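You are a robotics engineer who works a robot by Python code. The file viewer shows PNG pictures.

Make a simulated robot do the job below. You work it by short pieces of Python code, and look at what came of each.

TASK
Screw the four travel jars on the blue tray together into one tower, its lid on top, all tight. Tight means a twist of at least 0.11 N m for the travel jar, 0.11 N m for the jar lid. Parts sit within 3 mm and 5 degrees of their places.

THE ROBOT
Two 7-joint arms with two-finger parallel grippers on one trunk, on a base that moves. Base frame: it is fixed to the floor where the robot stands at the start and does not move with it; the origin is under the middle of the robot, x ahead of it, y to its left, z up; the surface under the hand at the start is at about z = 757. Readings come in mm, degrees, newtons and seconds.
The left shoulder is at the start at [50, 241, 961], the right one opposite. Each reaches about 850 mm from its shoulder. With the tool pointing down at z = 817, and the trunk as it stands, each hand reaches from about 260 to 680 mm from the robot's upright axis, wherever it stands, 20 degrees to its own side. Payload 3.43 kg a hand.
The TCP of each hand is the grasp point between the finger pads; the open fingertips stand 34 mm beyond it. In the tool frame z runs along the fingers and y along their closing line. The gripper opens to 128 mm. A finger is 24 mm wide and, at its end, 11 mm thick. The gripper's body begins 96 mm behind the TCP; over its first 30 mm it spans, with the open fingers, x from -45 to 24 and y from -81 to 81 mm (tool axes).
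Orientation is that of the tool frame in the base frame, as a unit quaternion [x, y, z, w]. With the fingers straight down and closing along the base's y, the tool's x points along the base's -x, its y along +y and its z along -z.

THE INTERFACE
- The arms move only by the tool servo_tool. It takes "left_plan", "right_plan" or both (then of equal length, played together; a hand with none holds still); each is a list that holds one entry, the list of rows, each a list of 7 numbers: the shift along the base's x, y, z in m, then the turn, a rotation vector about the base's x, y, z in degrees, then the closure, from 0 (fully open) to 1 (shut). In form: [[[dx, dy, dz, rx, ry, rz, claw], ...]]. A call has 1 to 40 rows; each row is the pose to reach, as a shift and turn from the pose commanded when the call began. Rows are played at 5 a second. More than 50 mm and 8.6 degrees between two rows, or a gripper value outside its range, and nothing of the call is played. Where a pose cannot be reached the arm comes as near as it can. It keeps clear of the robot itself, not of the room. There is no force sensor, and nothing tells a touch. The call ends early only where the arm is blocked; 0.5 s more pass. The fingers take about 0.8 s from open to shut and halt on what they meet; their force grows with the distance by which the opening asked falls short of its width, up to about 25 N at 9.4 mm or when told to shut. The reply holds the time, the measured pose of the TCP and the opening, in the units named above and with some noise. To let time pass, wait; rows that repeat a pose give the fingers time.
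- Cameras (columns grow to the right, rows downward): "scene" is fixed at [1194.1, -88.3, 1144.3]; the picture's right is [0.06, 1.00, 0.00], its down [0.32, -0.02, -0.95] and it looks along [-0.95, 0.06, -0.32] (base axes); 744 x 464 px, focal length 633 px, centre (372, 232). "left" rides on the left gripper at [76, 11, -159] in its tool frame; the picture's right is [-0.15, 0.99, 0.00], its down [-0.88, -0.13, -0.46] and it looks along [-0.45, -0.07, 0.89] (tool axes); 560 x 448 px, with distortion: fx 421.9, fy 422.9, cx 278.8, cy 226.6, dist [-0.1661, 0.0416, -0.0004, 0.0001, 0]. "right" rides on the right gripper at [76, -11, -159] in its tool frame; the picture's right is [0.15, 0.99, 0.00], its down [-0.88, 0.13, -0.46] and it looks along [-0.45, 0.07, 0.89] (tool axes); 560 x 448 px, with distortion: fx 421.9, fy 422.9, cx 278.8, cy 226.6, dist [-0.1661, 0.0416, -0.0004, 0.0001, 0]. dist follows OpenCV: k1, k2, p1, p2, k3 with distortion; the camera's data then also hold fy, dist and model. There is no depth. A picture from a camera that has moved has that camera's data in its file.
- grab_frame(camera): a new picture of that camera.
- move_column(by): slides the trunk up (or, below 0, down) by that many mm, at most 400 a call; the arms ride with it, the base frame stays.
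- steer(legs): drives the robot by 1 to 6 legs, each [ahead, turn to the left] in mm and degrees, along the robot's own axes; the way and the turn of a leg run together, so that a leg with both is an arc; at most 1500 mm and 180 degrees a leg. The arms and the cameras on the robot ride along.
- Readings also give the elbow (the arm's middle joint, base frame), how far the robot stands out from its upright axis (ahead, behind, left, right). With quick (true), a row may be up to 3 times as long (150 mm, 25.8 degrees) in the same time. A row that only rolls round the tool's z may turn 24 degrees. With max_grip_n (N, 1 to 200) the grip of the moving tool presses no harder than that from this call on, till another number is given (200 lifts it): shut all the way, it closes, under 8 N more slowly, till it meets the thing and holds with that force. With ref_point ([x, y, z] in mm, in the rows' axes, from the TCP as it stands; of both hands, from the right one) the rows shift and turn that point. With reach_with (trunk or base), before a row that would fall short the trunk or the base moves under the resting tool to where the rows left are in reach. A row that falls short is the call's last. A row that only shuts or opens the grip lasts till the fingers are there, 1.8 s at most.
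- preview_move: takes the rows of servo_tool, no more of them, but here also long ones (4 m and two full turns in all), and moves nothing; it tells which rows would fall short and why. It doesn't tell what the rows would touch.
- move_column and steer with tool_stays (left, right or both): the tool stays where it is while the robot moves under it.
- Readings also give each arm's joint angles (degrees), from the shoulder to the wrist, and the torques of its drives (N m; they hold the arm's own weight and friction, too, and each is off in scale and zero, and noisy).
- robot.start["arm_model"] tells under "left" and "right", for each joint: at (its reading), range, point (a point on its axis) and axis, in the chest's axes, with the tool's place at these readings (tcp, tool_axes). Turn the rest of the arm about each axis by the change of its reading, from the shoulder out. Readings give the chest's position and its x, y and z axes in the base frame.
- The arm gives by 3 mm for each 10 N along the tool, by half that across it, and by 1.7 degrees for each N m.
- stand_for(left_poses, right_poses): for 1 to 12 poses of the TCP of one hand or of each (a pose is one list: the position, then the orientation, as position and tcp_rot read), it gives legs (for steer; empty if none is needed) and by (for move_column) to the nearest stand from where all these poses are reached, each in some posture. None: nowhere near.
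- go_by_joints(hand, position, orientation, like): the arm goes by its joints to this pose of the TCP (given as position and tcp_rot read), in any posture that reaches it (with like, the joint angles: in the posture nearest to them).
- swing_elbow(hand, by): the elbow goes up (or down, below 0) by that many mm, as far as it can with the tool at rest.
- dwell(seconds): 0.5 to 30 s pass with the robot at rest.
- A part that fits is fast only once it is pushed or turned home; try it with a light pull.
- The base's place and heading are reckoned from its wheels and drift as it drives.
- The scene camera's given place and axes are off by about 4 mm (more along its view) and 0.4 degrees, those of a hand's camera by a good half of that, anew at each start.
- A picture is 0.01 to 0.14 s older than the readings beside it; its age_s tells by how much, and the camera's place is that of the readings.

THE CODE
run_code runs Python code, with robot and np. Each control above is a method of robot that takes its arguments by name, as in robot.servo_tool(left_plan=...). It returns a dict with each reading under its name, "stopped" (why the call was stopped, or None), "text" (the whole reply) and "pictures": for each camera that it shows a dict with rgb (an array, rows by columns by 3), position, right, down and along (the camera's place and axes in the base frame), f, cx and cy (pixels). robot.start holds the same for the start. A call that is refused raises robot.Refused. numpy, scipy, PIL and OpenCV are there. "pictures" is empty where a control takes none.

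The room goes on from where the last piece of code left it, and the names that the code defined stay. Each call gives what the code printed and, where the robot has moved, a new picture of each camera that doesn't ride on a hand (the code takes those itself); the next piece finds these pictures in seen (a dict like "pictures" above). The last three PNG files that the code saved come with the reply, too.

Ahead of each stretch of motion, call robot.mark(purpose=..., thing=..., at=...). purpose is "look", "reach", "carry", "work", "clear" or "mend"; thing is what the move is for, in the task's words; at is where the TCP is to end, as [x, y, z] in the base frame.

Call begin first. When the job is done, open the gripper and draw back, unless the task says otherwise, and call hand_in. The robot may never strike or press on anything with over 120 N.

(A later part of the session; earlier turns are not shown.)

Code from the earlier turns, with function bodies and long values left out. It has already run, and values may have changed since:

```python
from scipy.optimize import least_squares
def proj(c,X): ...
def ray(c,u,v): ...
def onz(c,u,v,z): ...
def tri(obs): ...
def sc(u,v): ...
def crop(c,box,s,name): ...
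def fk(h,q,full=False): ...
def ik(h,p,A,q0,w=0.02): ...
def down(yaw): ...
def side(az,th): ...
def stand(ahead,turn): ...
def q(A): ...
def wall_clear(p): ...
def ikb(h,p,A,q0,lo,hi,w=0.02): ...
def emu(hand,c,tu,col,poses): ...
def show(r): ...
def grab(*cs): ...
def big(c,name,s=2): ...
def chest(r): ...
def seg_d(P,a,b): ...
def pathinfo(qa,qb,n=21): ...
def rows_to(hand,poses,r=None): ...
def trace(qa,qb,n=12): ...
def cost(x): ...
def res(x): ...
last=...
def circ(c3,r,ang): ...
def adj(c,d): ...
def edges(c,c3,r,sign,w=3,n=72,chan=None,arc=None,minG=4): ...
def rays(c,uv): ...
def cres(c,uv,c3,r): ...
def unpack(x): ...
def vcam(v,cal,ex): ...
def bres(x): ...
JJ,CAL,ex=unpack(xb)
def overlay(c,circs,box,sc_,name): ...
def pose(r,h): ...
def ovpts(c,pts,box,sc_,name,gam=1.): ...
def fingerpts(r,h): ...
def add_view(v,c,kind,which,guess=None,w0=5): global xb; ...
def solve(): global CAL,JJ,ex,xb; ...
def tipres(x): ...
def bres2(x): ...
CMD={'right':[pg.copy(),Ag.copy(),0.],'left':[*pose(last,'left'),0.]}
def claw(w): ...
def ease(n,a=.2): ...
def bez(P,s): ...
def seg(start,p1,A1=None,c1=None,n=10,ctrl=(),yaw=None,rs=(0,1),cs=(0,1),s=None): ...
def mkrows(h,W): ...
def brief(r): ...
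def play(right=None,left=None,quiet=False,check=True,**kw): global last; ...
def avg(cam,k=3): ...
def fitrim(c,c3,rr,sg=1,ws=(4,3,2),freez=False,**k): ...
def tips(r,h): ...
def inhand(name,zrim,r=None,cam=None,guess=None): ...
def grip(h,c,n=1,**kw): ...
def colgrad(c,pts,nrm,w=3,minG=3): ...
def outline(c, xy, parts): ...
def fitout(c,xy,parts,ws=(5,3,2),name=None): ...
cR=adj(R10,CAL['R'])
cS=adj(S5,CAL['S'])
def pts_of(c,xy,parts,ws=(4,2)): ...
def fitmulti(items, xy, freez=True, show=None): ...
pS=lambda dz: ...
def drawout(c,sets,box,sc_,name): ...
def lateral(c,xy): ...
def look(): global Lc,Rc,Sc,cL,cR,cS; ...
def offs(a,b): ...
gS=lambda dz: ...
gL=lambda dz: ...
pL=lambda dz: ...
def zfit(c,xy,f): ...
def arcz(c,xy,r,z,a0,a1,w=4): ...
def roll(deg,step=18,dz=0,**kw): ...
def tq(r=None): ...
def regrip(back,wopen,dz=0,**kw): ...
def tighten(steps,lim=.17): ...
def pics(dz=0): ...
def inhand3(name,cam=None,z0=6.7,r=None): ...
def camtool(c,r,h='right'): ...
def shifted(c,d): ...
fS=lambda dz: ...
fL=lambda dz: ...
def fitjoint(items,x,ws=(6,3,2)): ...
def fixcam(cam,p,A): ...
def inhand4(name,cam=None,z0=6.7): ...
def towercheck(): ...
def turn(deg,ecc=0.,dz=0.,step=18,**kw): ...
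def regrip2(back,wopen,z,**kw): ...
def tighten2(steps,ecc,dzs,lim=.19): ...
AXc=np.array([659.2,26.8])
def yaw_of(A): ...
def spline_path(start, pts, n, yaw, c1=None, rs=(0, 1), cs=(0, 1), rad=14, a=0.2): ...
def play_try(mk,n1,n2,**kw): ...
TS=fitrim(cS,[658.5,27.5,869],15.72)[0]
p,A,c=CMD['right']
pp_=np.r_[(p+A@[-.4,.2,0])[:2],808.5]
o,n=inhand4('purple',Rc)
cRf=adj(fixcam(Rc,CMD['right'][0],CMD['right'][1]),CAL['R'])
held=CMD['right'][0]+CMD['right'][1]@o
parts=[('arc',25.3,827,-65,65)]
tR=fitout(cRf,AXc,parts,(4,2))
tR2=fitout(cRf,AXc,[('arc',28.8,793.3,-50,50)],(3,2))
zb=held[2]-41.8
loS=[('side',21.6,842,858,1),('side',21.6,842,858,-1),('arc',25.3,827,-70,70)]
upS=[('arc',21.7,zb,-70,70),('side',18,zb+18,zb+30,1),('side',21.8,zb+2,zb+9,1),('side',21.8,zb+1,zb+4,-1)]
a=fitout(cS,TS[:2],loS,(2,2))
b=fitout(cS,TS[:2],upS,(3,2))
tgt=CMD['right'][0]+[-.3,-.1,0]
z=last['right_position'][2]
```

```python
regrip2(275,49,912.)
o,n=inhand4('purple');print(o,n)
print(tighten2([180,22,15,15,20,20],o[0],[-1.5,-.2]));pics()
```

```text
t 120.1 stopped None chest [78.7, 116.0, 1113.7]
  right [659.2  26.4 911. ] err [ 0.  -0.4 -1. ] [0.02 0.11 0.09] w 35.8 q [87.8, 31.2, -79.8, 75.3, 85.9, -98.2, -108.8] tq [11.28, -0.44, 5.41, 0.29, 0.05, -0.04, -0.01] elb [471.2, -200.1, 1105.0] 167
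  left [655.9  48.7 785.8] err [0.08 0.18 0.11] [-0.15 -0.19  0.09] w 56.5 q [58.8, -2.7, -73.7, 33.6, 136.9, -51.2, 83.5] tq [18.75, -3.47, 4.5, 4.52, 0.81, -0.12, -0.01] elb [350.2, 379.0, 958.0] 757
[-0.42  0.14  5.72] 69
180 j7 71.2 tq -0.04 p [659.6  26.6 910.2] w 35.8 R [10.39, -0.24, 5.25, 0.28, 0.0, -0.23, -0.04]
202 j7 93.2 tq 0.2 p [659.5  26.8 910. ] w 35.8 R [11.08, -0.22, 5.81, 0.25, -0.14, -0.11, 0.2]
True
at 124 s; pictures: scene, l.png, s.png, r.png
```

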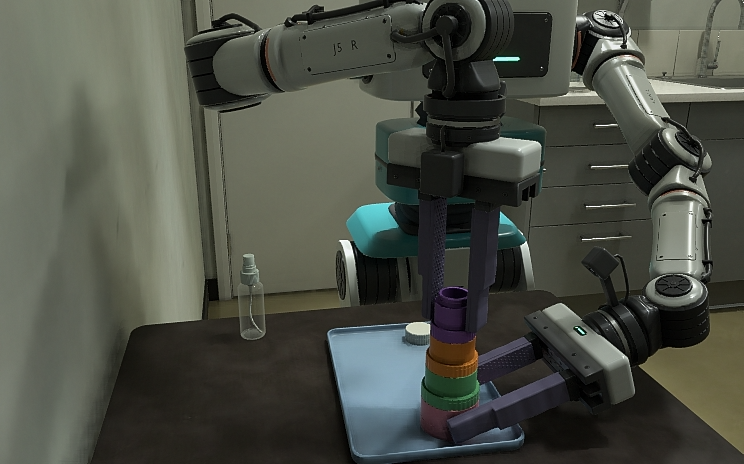

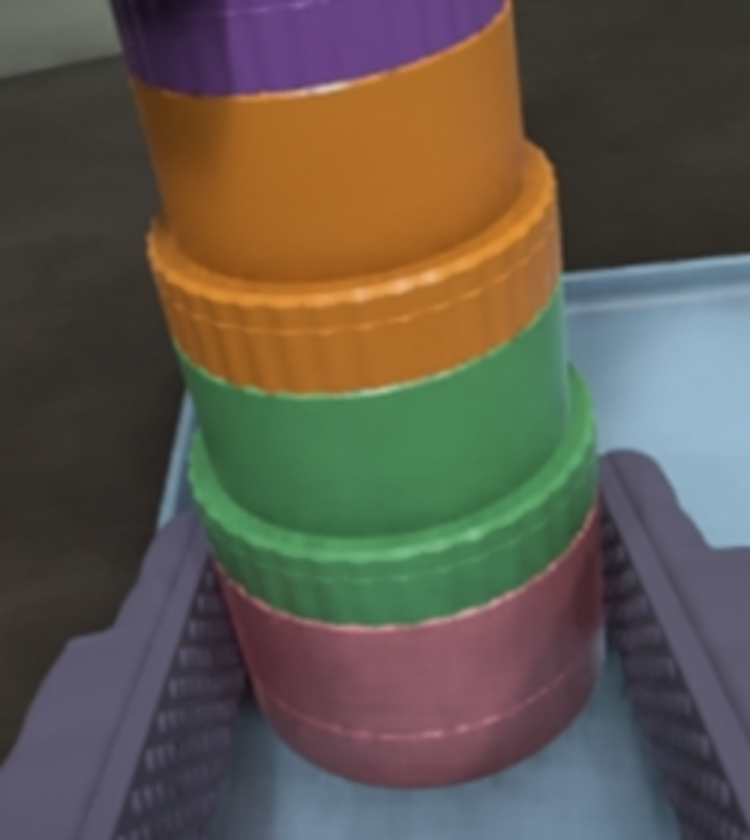

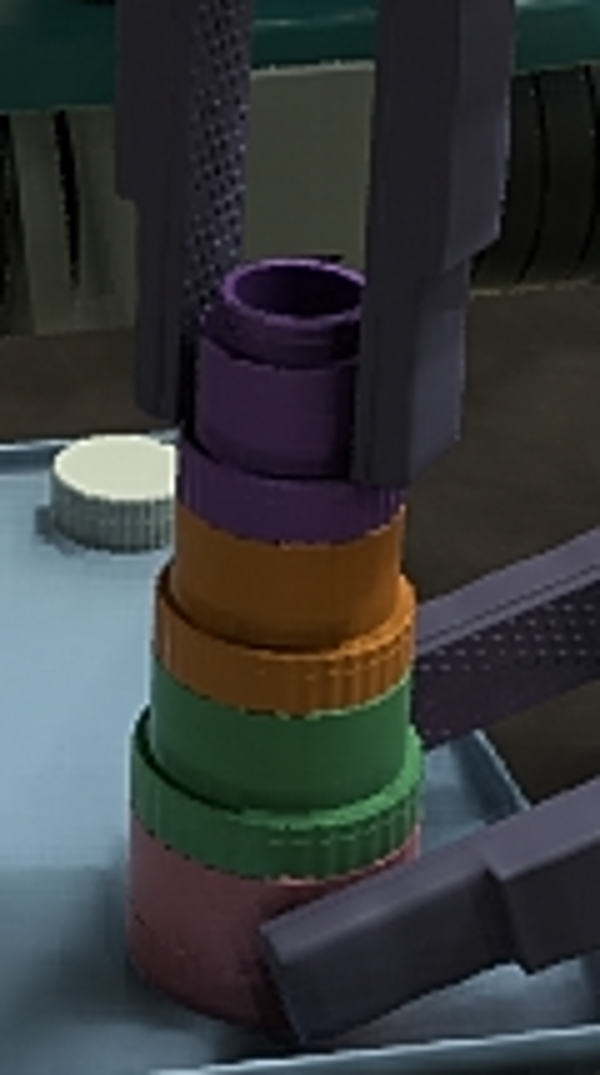

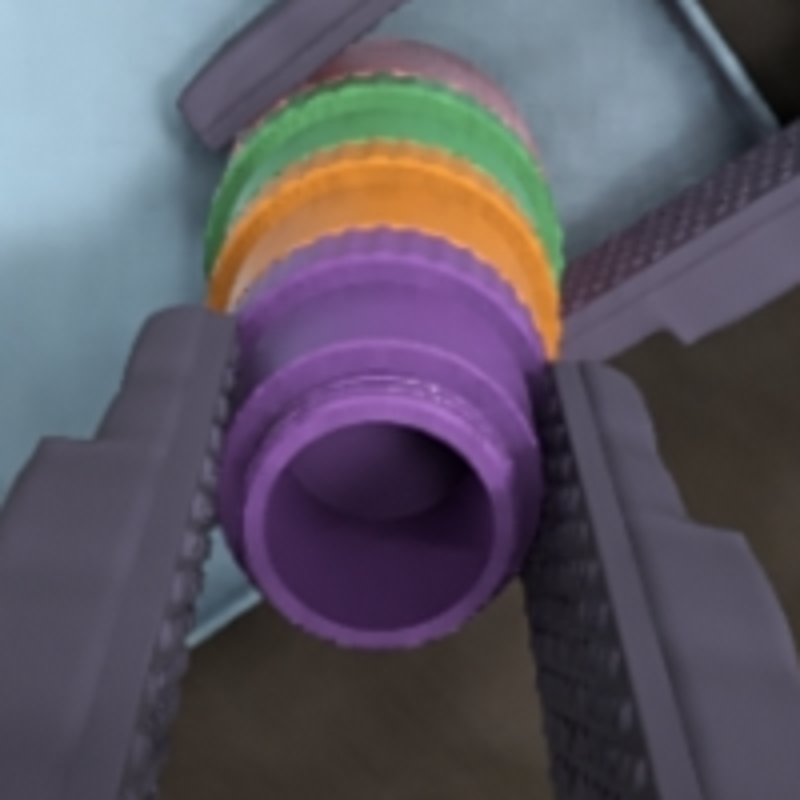

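```python
ld=fitrim(cS,[479,21,774.1],18.,-1,arc=(100,330));print('lid',ld)
lp_=np.array([ld[0][0]-1,ld[0][1]-.7,797.])
p,A,_=CMD['right'];y0=yaw_of(A);print(y0)
robot.mark(purpose='clear',thing='purple travel jar',at=[p[0],p[1],955])
grip('right',claw(50),quiet=True)
robot.mark(purpose='reach',thing='jar lid',at=list(lp_))
mk=lambda n:spline_path(CMD['right'],[[p[0],p[1],966],[lp_[0],lp_[1],920],lp_+[0,0,36]],n,10-y0,rs=(.1,.8),rad=[22,60])
print(np.array([[*w[0],yaw_of(w[1])] for w in mk(17)]))
play(right=mk(17))
look();big(Rc,'r.png')
print(inhand4('lid',Rc,z0=last['right_position'][2]-774.1),fitrim(cR,[lp_[0],lp_[1],774.1],18.,-1))
print('tower top',fitrim(cS,[658.6,27.3,902.8],12.26))
```

```text
lid (array([478.19,  19.47, 774.1 ]), 62, 0.26)
-39.00000000000001
[[658.87  27.06 916.49 -39.  ]
 [658.87  27.06 928.8  -39.  ]
 [658.73  27.06 947.24 -37.47]
 [646.62  26.5  961.59 -32.65]
 [626.26  25.58 957.74 -27.84]
 [606.08  24.65 952.63 -23.03]
 [585.91  23.73 947.53 -18.22]
 [565.73  22.81 942.42 -13.41]
 [545.56  21.89 937.31  -8.59]
 [525.52  20.98 931.73  -3.78]
 [506.89  20.13 922.59   1.03]
 [491.67  19.43 908.53   5.84]
 [481.87  18.98 890.27  10.  ]
 [477.65  18.79 869.93  10.  ]
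 [477.19  18.77 851.5   10.  ]
 [477.19  18.77 839.19  10.  ]
 [477.19  18.77 833.    10.  ]]
t 128.2 stopped None chest [80.1, 115.4, 1112.3]
  right [476.9  18.4 832.1] err [-0.29 -0.37 -0.9 ] [ 0.1   0.12 -0.13] w 49.9 q [74.2, 46.1, -80.9, 121.1, 79.6, -93.5, 74.5] tq [7.51, 0.39, 5.4, 0.95, 0.15, -0.12, -0.03] elb [425.7, -278.1, 1048.9] 96
  left [655.8  48.7 785.8] err [-0.02  0.18  0.11] [ 0.02 -0.13  0.16] w 56.5 q [58.8, -2.7, -73.7, 33.8, 136.9, -51.2, 83.5] tq [18.86, -3.56, 4.53, 4.29, 0.78, 0.01, 0.0] elb [351.8, 378.5, 957.6] 756
(array([-1.56, -0.78, 57.34]), 35) (array([477.87,  17.28, 774.1 ]), 52, 0.39)
tower top (array([658.01,  27.27, 902.8 ]), 72, 0.14)
at 128 s; pictures: scene, r.png
```

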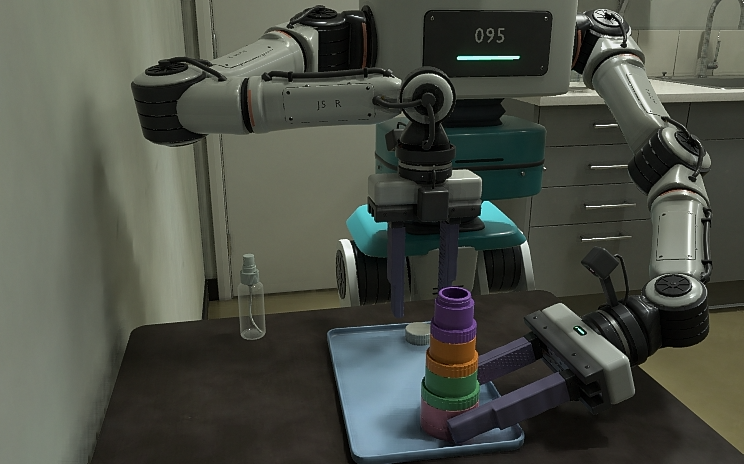

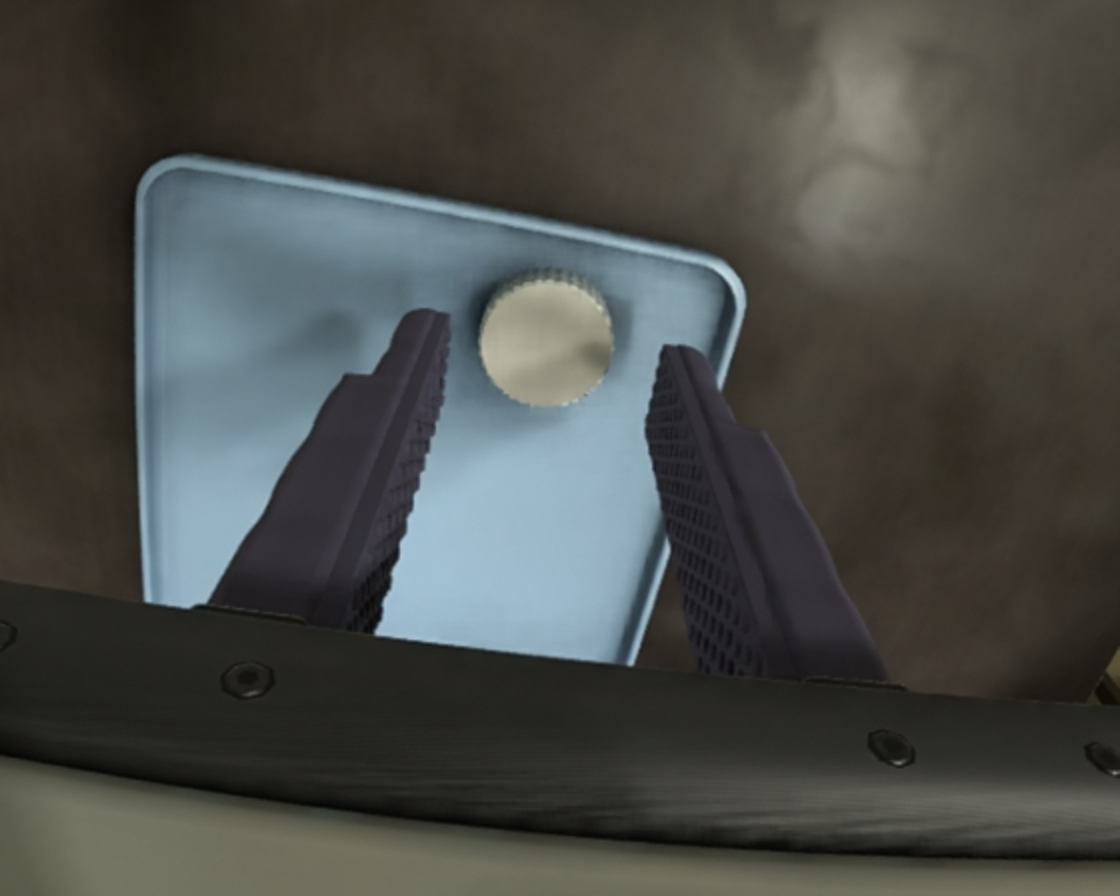

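```python
def lidfit(cam,z0,chan=(1,0,-1),r=18.,freez=.3):
    A=down(0);c=adj(fixcam(cam,np.zeros(3),A),CAL['R']);c3=A@[0,0,z0]
    for w in(6,3,2):
        E=edges(c,c3,r,-1,w=w,chan=chan,minG=1.5)
        s=least_squares(lambda x:np.r_[cres(c,E,x,r),(x[2]+z0)*freez*10],c3,loss='cauchy',f_scale=.5);c3=s.x
    overlay(c,[(c3,r)],(210,110,340,240),7,'r2.png')
    return A.T@c3,int((np.abs(s.fun)<.7).sum())
o,n=lidfit(Rc,58.5);print(o,n)
p,A,c=CMD['right'];cRf=adj(fixcam(Rc,p,A),CAL['R'])
print('rim in tool axes',[A.T@(onz(cRf,u/2,v/2,768.5)-p) for u,v in [(450,213),(550,232),(660,254),(733,310),(722,365)]])
```

```text
[-2.15 -0.87 58.5 ] 65
rim in tool axes [array([ 28.57, -30.8 ,  64.5 ]), array([27.29, -4.25, 64.5 ]), array([25.9 , 25.48, 64.5 ]), array([13.8, 48.4, 64.5]), array([-2.43, 49.07, 64.5 ])]
at 128 s; pictures: r2.png
```

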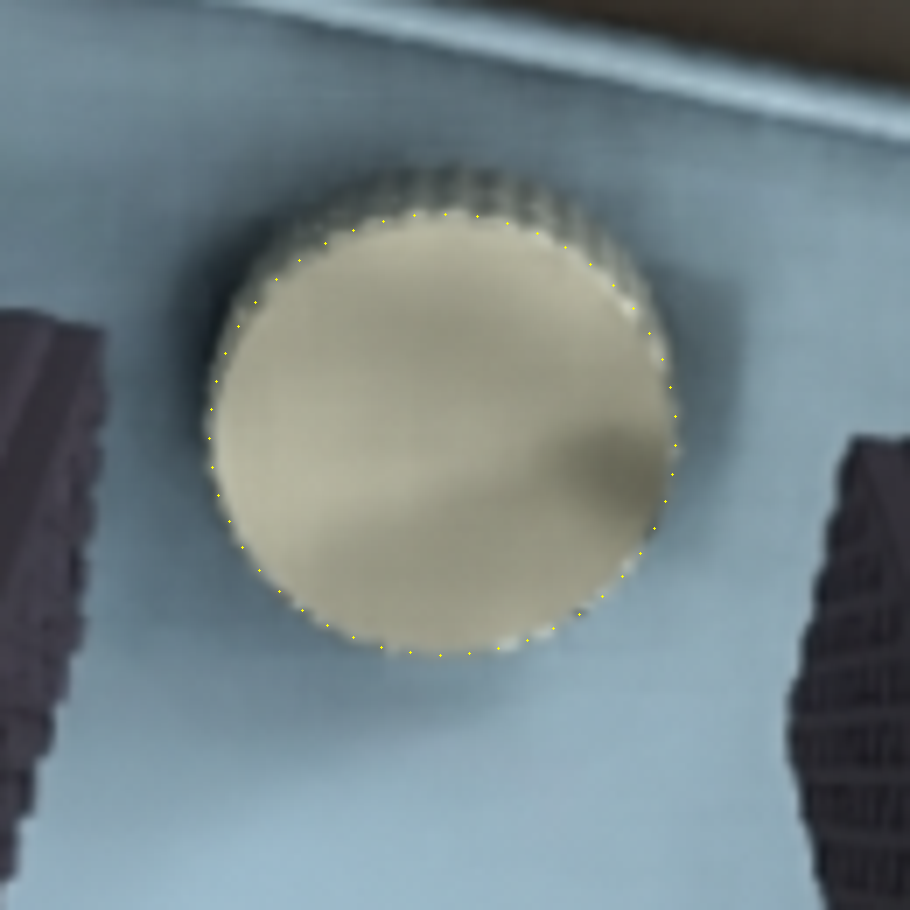

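```python
p,A,c=CMD['right'];lp_=np.r_[(p+A@[o[0],o[1]-.1,0])[:2],797.]
play(right=seg(CMD['right'],lp_,n=6,ctrl=[lp_+[0,0,22]]))
o,n=lidfit(avg('right'),22.9);print(o,n)
if abs(o[0])<2 and abs(o[1])<3 and abs(last['right_position'][2]-797)<2.2 and last['right_joint torques'][0]>6:
    grip('right',1.,max_grip_n=16);o,n=lidfit(avg('right'),22.9);print(o,n)
    if 33<last['right_grip_width']<39:
        hov=np.r_[AXc+[-.2,-.1],943.]-down(218)[:,0]*o[0]
        robot.mark(purpose='carry',thing='jar lid onto the purple travel jar',at=list(hov))
        mk=lambda n:spline_path(CMD['right'],[[lp_[0],lp_[1],900],[hov[0]-70,hov[1],962],[hov[0],hov[1],962],hov],n,208,rs=(0.02,1),rad=[70,30,16],a=.12)
        play_try(mk,29,32)
pics()
```

```text
t 129.7 stopped None chest [80.1, 115.3, 1112.3]
  right [479.9  18.1 798.4] err [ 0.43 -0.08  1.4 ] [ 0.09  0.24 -0.13] w 49.9 q [70.3, 46.0, -83.2, 119.3, 74.7, -90.1, 73.2] tq [7.11, 0.39, 5.01, 1.19, 0.05, 0.02, -0.02] elb [425.5, -278.6, 1038.2] 96
  left [655.9  48.7 785.8] err [0.08 0.18 0.11] [ 0.02 -0.13  0.16] w 56.5 q [58.8, -2.7, -73.7, 33.8, 136.9, -51.2, 83.6] tq [18.99, -3.3, 4.35, 4.42, 0.81, -0.11, 0.01] elb [351.8, 378.5, 957.6] 756
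[ 0.07  0.58 22.89] 61
t 130.9 stopped None chest [80.1, 115.4, 1112.3]
  right [480.3  18.2 798.5] err [0.83 0.02 1.5 ] [ 0.1   0.12 -0.02] w 36.1 q [70.3, 46.0, -83.1, 119.3, 74.7, -90.1, 73.1] tq [7.27, 0.2, 5.07, 1.15, 0.02, -0.11, 0.03] elb [425.5, -278.6, 1038.2] 96
  left [655.9  48.7 785.8] err [0.08 0.18 0.11] [ 0.02 -0.13  0.16] w 56.5 q [58.8, -2.7, -73.7, 33.8, 136.9, -51.2, 83.6] tq [18.86, -3.32, 4.46, 4.52, 0.8, -0.07, -0.01] elb [351.8, 378.5, 957.6] 756
[ 0.15  0.33 22.89] 58
Traceback (most recent call last):
  File "code56", line 11, in <module>
    play_try(mk,29,32)
    ~~~~~~~~^^^^^^^^^^
  File "code49", line 20, in play_try
    try: return play(right=mk(n1),**kw)
                ~~~~^^^^^^^^^^^^^^^^^^^
  File "code22", line 30, in play
    if 'every row' not in t: raise RuntimeError(t)
                             ^^^^^^^^^^^^^^^^^^^^^
RuntimeError: right hand would fall short: row 25, 26, 27, 28, 29 (row 25: joint 3, 7 at its end (1 is at the shoulder); short by 0.0 mm and 32.0 degrees; another posture of the arm reaches the last pose; with reach_with the robot looks for a place from which the rows are in reach)
at 131 s; pictures: scene, r2.png
```

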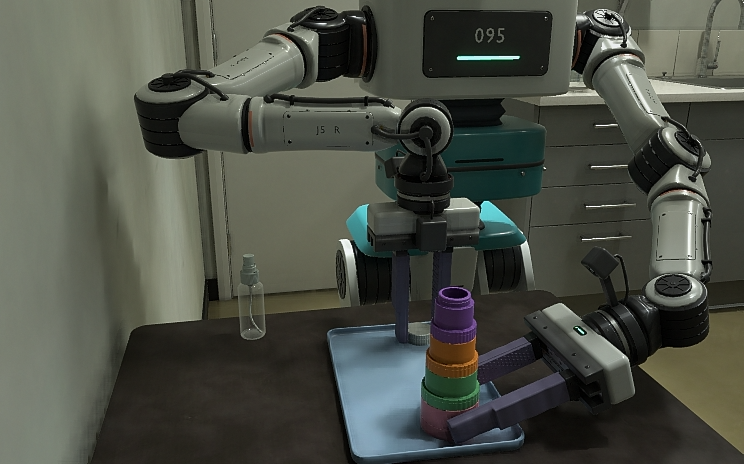

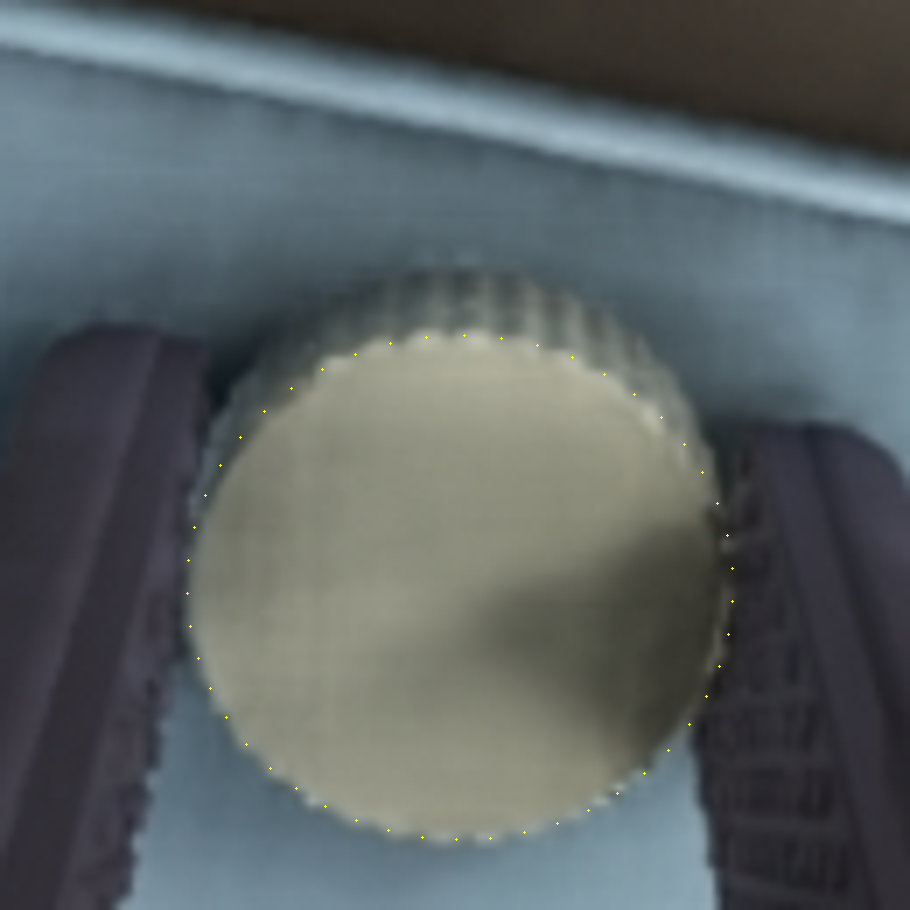

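```python
_mk=mkrows
def mkrows_u(h,W):
    rows=_mk(h,W);prev=np.zeros(3)
    for r_ in rows:
        v=np.array(r_[3:6]);a=np.linalg.norm(v)
        if a>1e-6:
            v2=v/a*(a-360)
            if np.linalg.norm(v2-prev)<np.linalg.norm(v-prev): v=v2
        r_[3:6]=map(float,v);prev=v
    return rows
W=mk(30);t=robot.preview_move(right_plan=[mkrows_u('right',W)])['text'];print(t)
if 'every row' in t:
    play_try(mk,30,32,check=False);pics()
```

```text
every row is in reach
t 137.4 stopped None chest [78.5, 116.5, 1114.3]
  right [658.9  26.2 942.5] err [ 0.02 -0.41 -0.5 ] [-0.15  0.07 -0.19] w 35.7 q [90.1, 30.5, -77.9, 74.5, 86.7, -101.9, -163.7] tq [10.96, -0.05, 5.58, 0.31, 0.04, 0.03, 0.08] elb [471.6, -200.4, 1116.7] 167
  left [655.9  48.7 785.8] err [0.08 0.18 0.11] [ 0.02 -0.13  0.16] w 56.5 q [58.7, -2.8, -73.6, 33.4, 136.9, -51.3, 83.3] tq [18.88, -3.82, 4.34, 4.1, 0.78, -0.2, -0.03] elb [351.1, 376.4, 957.7] 754
at 137 s; pictures: scene, l.png, s.png, r.png
```

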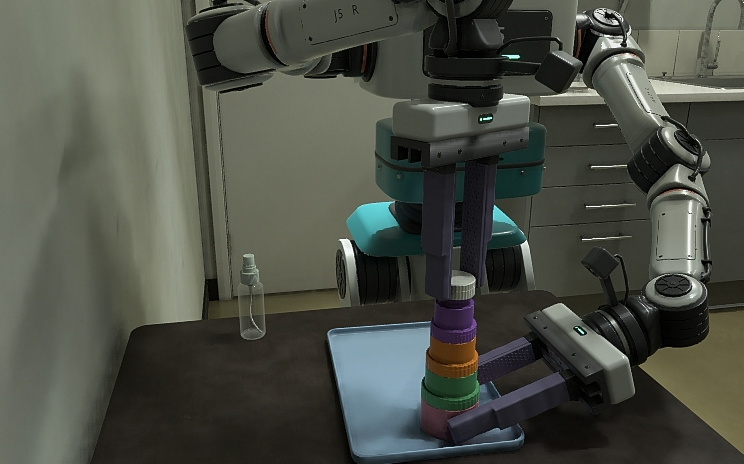

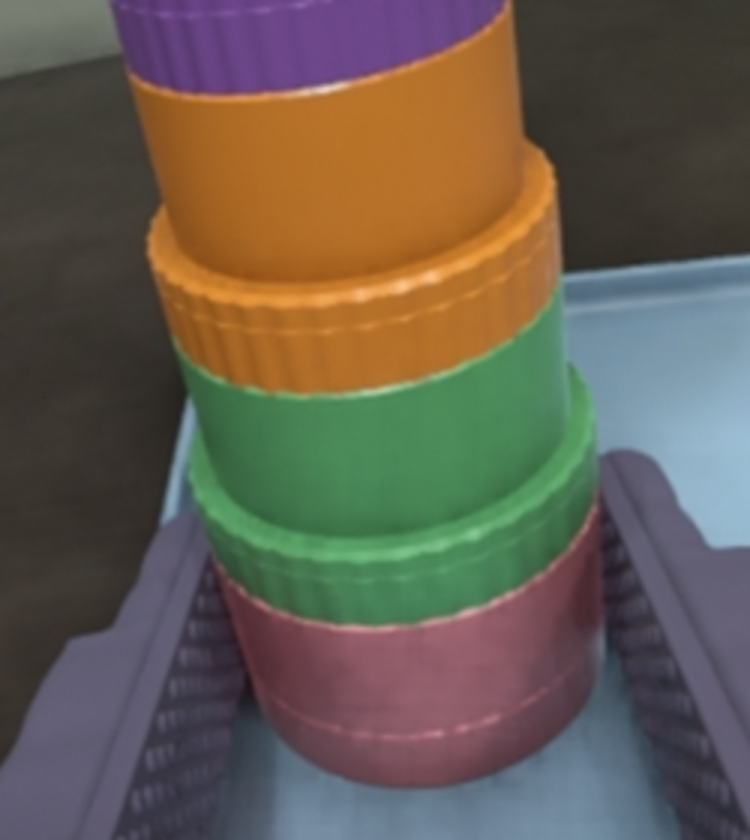

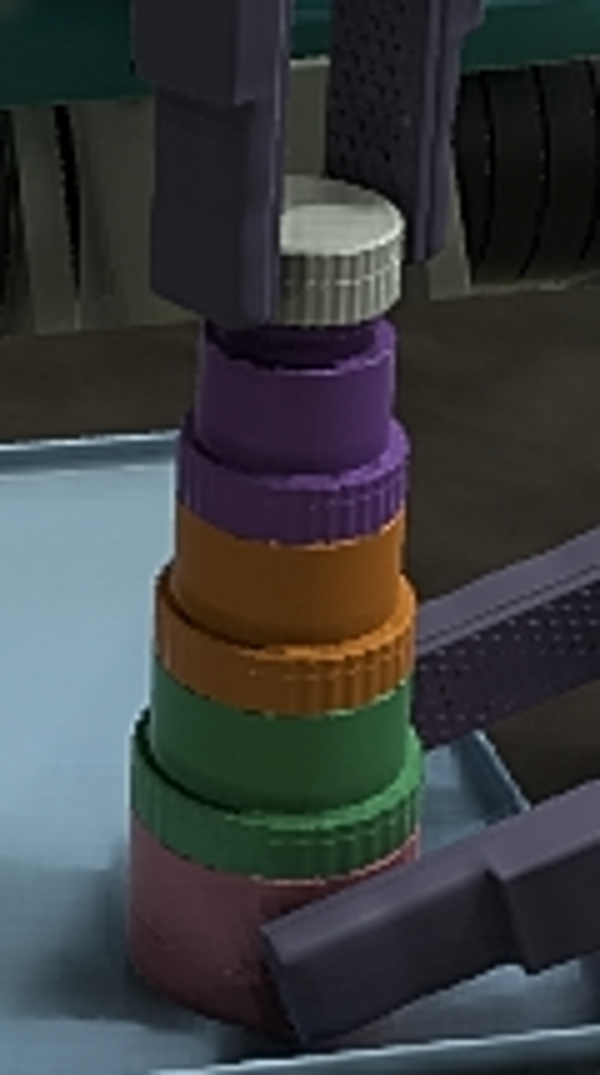

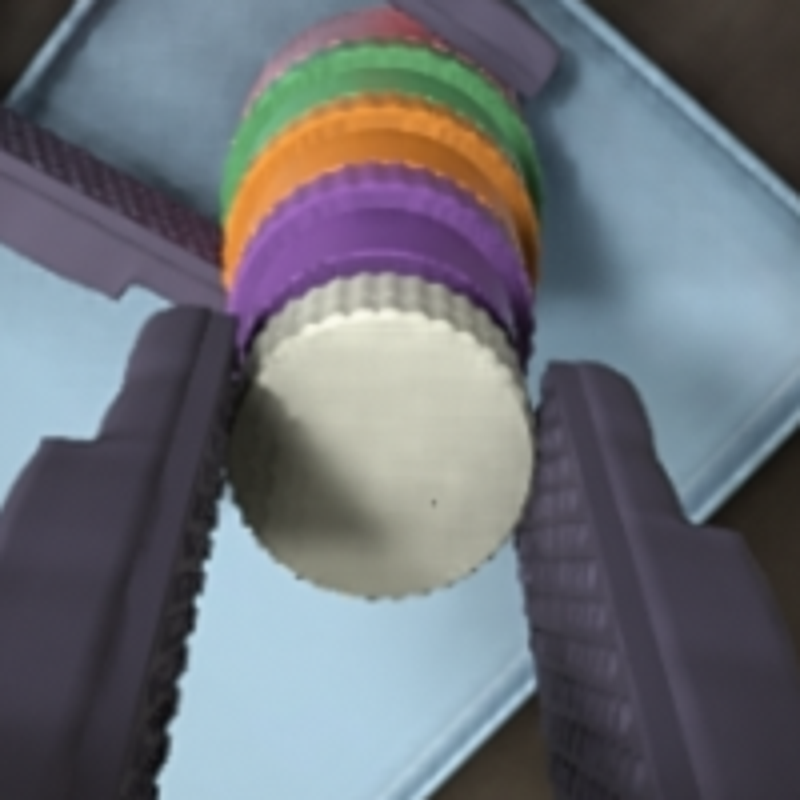

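```python
o,n=lidfit(Rc,22.9);print(o,n)
cRf=adj(fixcam(Rc,CMD['right'][0],CMD['right'][1]),CAL['R'])
held=CMD['right'][0]+CMD['right'][1]@o
parts=[('arc',21.8,860.8,-65,65)]
tR=fitout(cRf,AXc,parts,(4,2));print('tower by R',tR,'held',held,held[:2]-tR[0],fitout(cRf,AXc,[('arc',25.3,827,-65,65)],(3,2)))
zb=held[2]-14.2
loS=[('side',18,876,892,1),('side',18,876,892,-1),('arc',21.8,860.8,-70,70)]
upS=[('arc',18.2,zb,-10,75),('side',18.2,zb+2,zb+12,1),('arc',18,zb+14.2,100,190)]
a=fitout(cS,TS[:2],loS,(2,2));b=fitout(cS,TS[:2],upS,(3,2));print(a,b,'lateral',lateral(cS,a[0])@(b[0]-a[0]))
drawout(cS,[(a[0],loS),(b[0],upS)],(410,255,500,360),10,'s.png');drawout(cRf,[(tR[0],parts)],(210,70,340,190),7,'r.png')
```

```text
[ 0.21  0.16 22.96] 48
tower by R (array([658.09,  26.07]), 23, 26, 0.18) held [659.14  26.61 920.04] [1.05 0.54] (array([657.79,  26.15]), 19, 26, 0.23)
(array([657.54,  26.99]), 33, 48, 0.44) (array([661.72,  26.76]), 45, 45, 0.12) lateral 0.5660731021027131
at 137 s; pictures: r2.png, s.png, r.png
```

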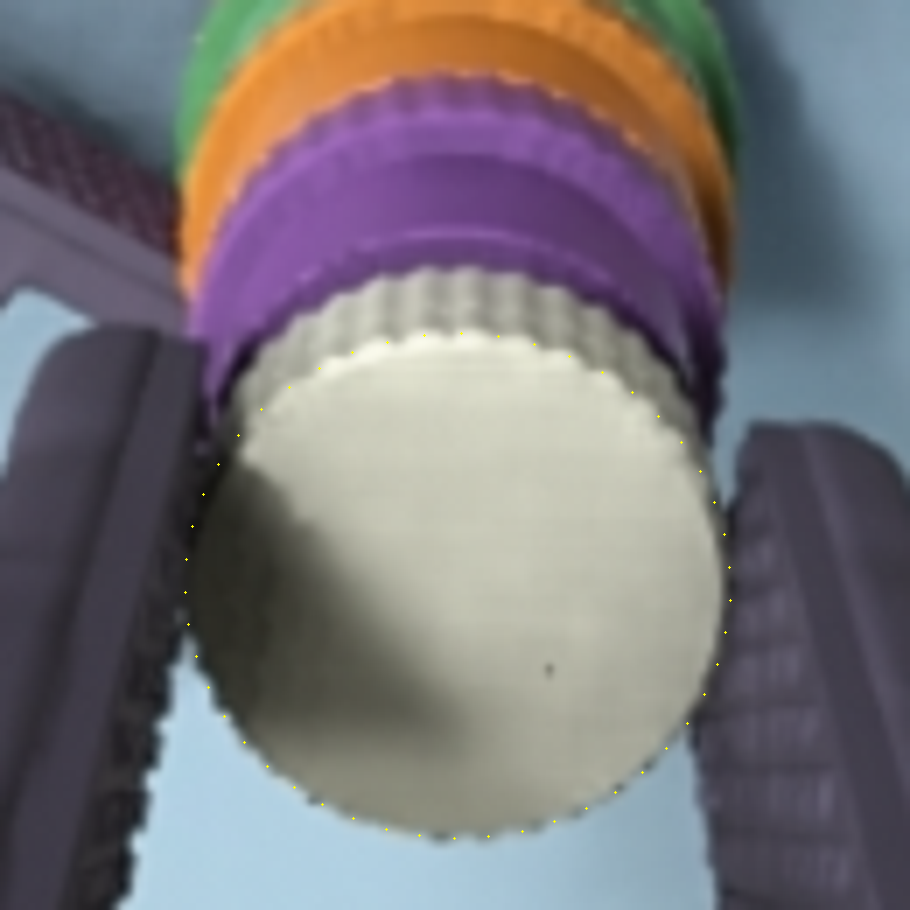

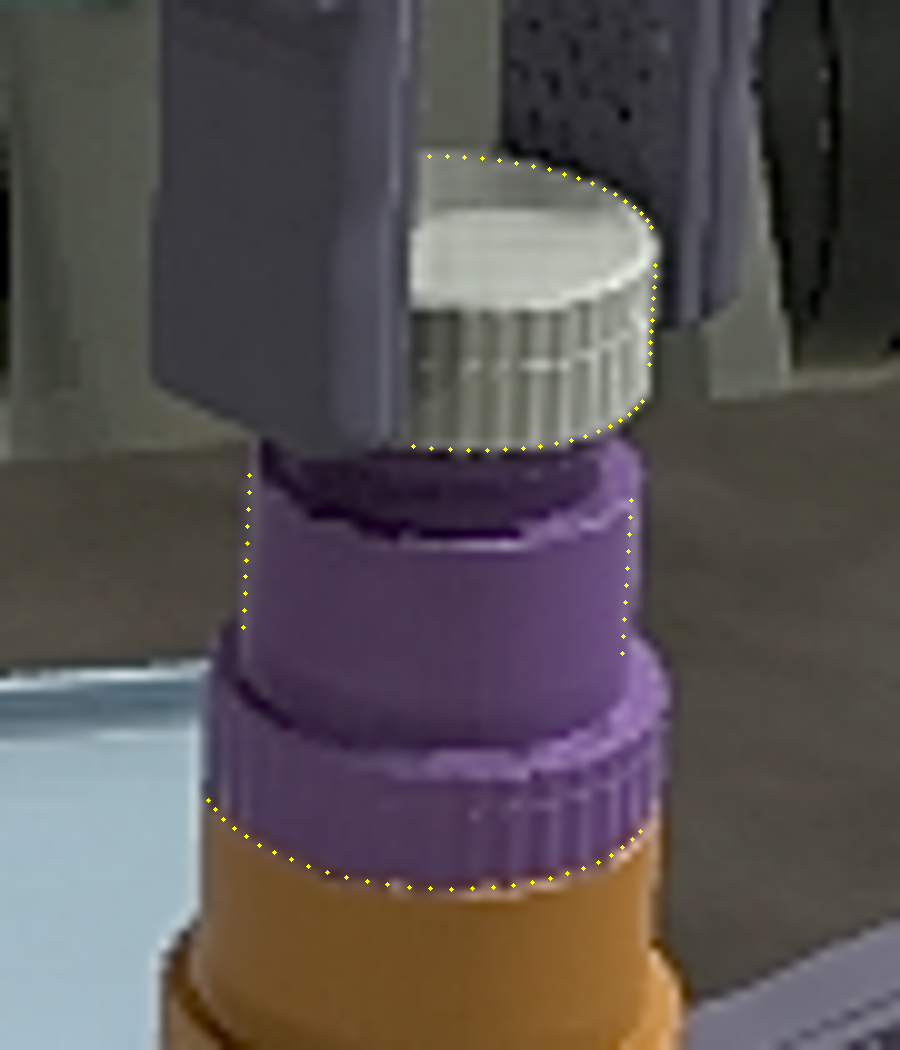

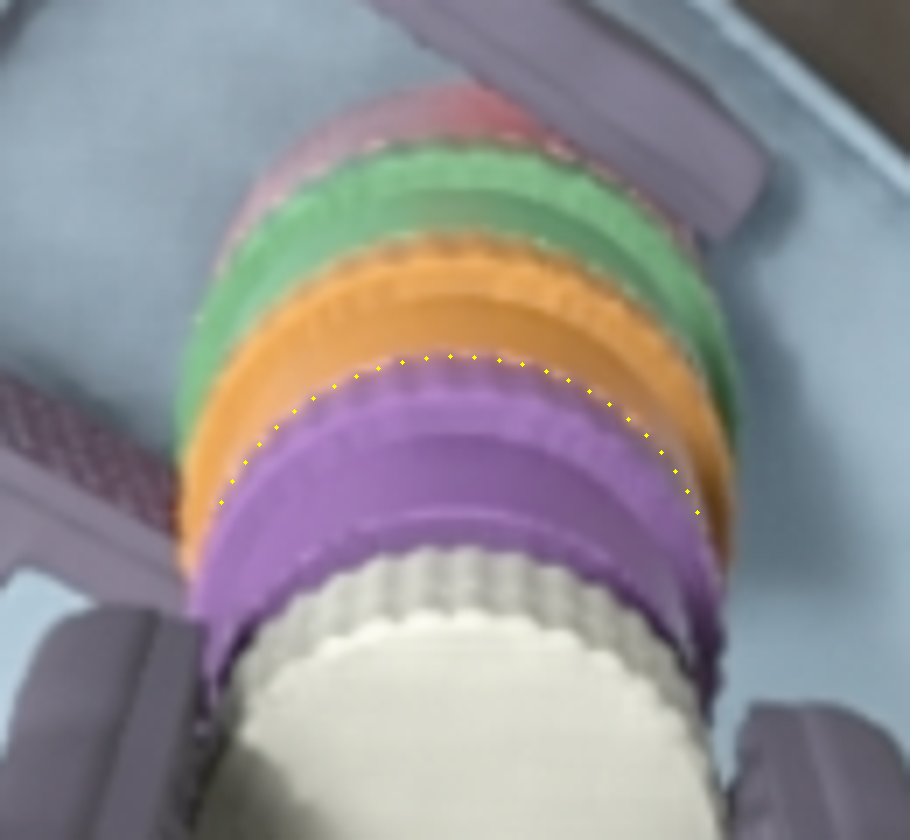

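```python
tgt=CMD['right'][0]+[-.5,-.3,0];tgt[2]=934.7
play(right=seg(CMD['right'],tgt,n=5,ctrl=[tgt+[0,0,7]]))
look();crop(Sc,(410,255,500,360),9,'s.png');crop(Rc,(180,80,380,280),4,'r.png')
```

```text
t 138.4 stopped None chest [78.2, 116.5, 1114.5]
  right [658.9  27.2 938.2] err [0.52 0.89 3.5 ] [ 0.    0.   -0.19] w 35.7 q [89.5, 30.8, -77.9, 74.8, 86.4, -101.3, -163.7] tq [8.38, -0.28, 3.94, 0.37, -0.16, 0.0, 0.02] elb [471.3, -203.1, 1115.1] 164
  left [655.8  48.5 785.8] err [-0.02 -0.02  0.11] [-0.03 -0.09  0.23] w 56.5 q [58.7, -2.9, -73.6, 33.2, 136.9, -51.4, 83.2] tq [19.23, -3.58, 4.31, 4.09, 0.77, -0.18, 0.03] elb [350.6, 376.2, 959.3] 754
at 138 s; pictures: scene, s.png, r.png
```

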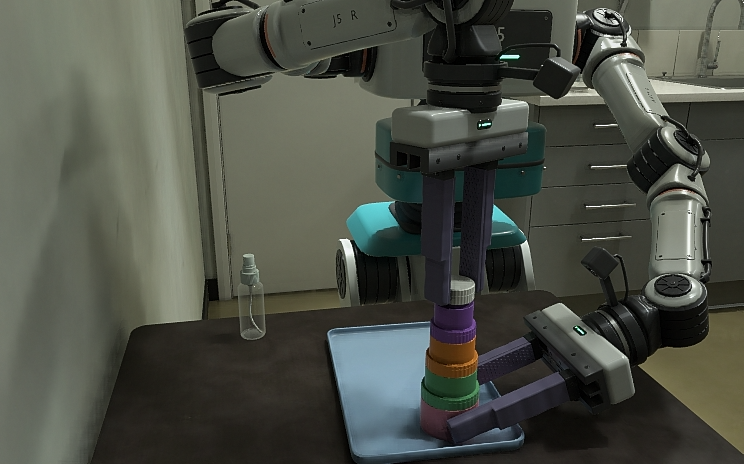

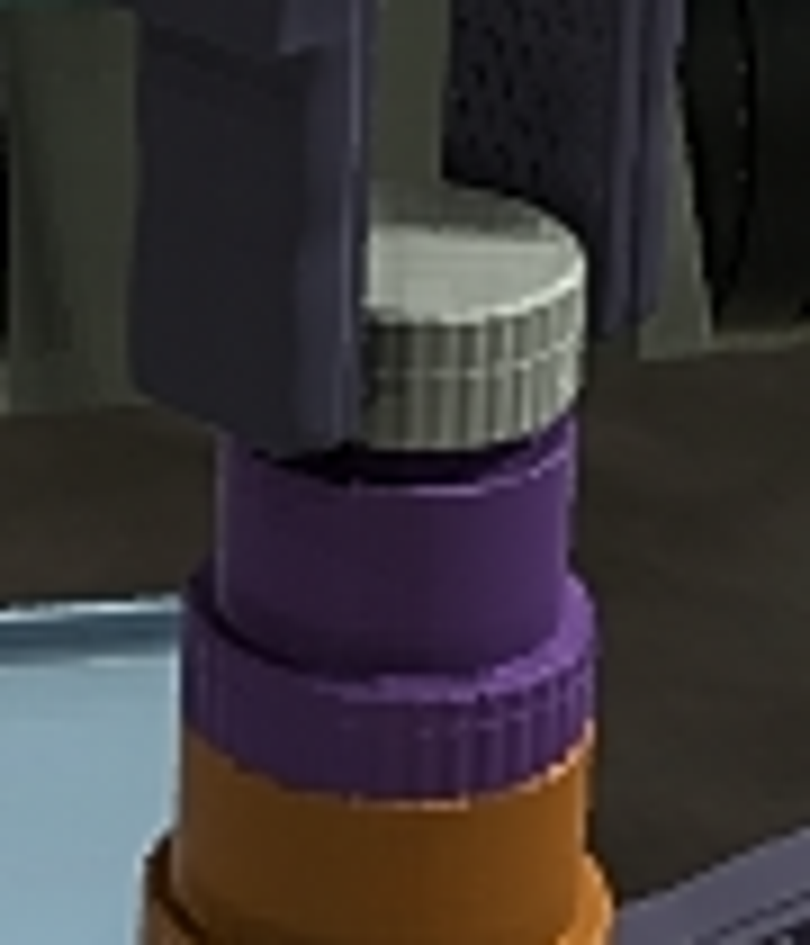

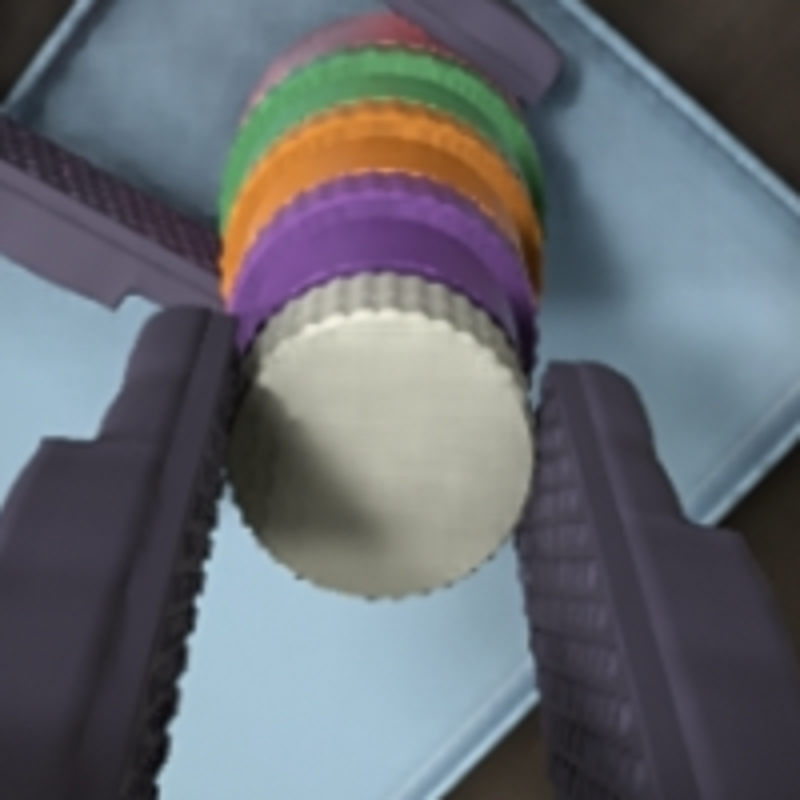

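```python
AXc=np.array([658.6,26.6])
robot.mark(purpose='work',thing='jar lid (screw on)',at=[658.6,26.6,933.5])
print(tighten2([255,75],0.,[-.7,-.3]))
look();crop(Sc,(410,255,500,360),9,'s.png');crop(Rc,(180,80,380,280),4,'r.png')
```

```text
255 j7 90.8 tq 0.05 p [658.7  27.7 936.1] w 35.7 R [9.6, 0.14, 4.2, 0.4, 0.19, 0.17, 0.05]
330 j7 165.8 tq 0.03 p [658.9  26.5 935.2] w 35.7 R [9.23, -0.07, 4.3, 0.8, 0.04, 0.1, 0.03]
False
at 144 s; pictures: scene, s.png, r.png
```

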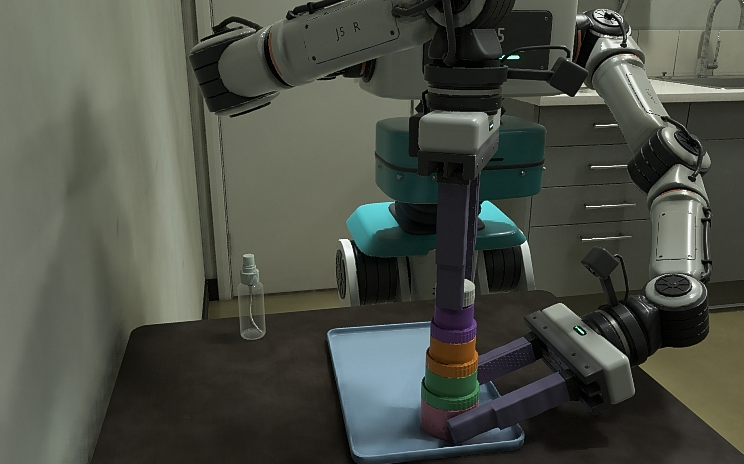

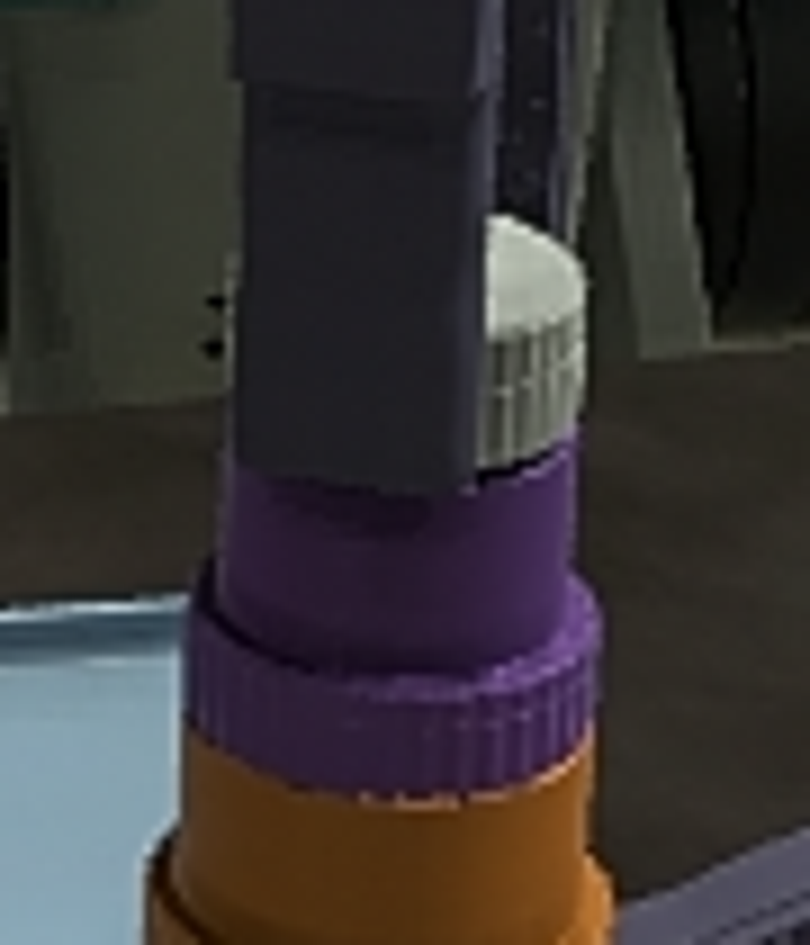

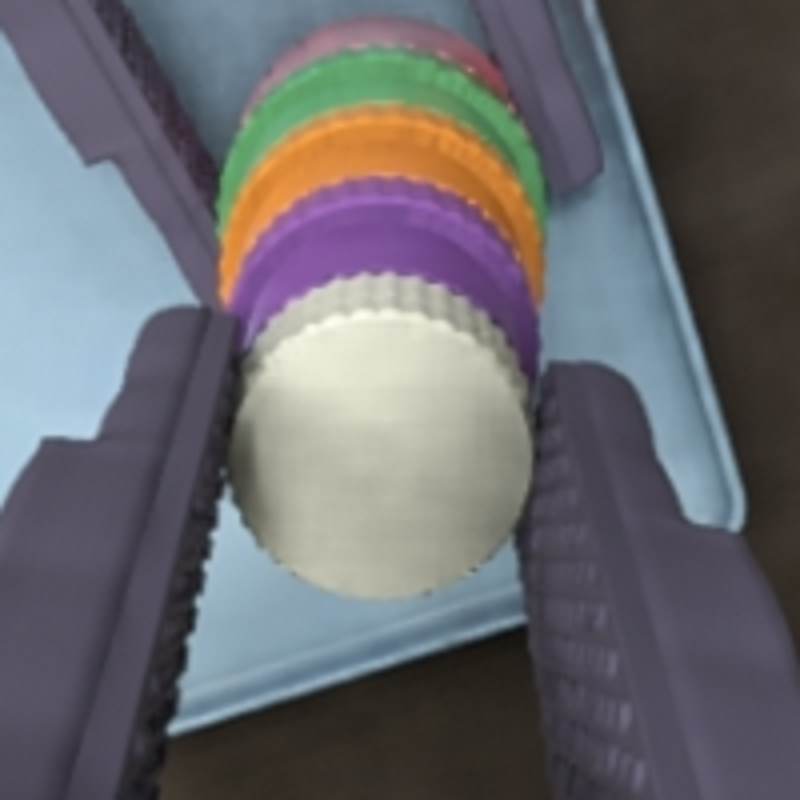

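```python
regrip2(275,49,934.6)
print(lidfit(avg('right'),24.))
print(tighten2([175,22,15,15,15,15,15],0.,[-1.5,-.2],lim=.2))
look();crop(Sc,(400,255,510,450),5,'s.png');crop(Rc,(180,80,380,280),4,'r.png');crop(Lc,(150,0,400,280),3,'l.png')
```

```text
t 148.5 stopped None chest [79.2, 115.6, 1112.2]
  right [658.5  26.2 933.6] err [-0.1 -0.4 -1. ] [-0.13 -0.1  -0.14] w 36.1 q [88.8, 30.7, -77.0, 75.0, 85.6, -101.6, -108.5] tq [10.76, -0.3, 5.52, 0.09, 0.0, -0.12, 0.0] elb [472.1, -201.9, 1113.8] 165
  left [655.8  48.5 785.9] err [-0.02 -0.02  0.21] [-0.15 -0.19  0.09] w 56.7 q [58.9, -2.7, -73.7, 33.8, 136.9, -51.2, 83.6] tq [18.94, -3.4, 4.49, 4.07, 0.78, 0.07, 0.02] elb [351.1, 377.3, 960.4] 755
(array([-0.76,  0.27, 23.91]), 43)
175 j7 66.0 tq -0.07 p [658.9  28.4 933.6] w 36.1 R [10.61, -0.61, 5.66, 0.65, 0.41, -0.51, -0.07]
197 j7 87.8 tq 0.15 p [658.8  28.5 933.4] w 35.9 R [10.62, -0.73, 5.81, 0.21, 0.04, -0.14, 0.15]
212 j7 103.0 tq 0.19 p [658.7  28.7 933.3] w 35.9 R [10.64, -0.42, 5.14, 0.34, -0.01, -0.08, 0.19]
227 j7 117.6 tq 0.21 p [657.5  27.6 931.1] w 35.9 R [10.89, -0.13, 5.24, -0.02, -0.03, -0.04, 0.21]
True
at 154 s; pictures: scene, s.png, r.png, l.png
```

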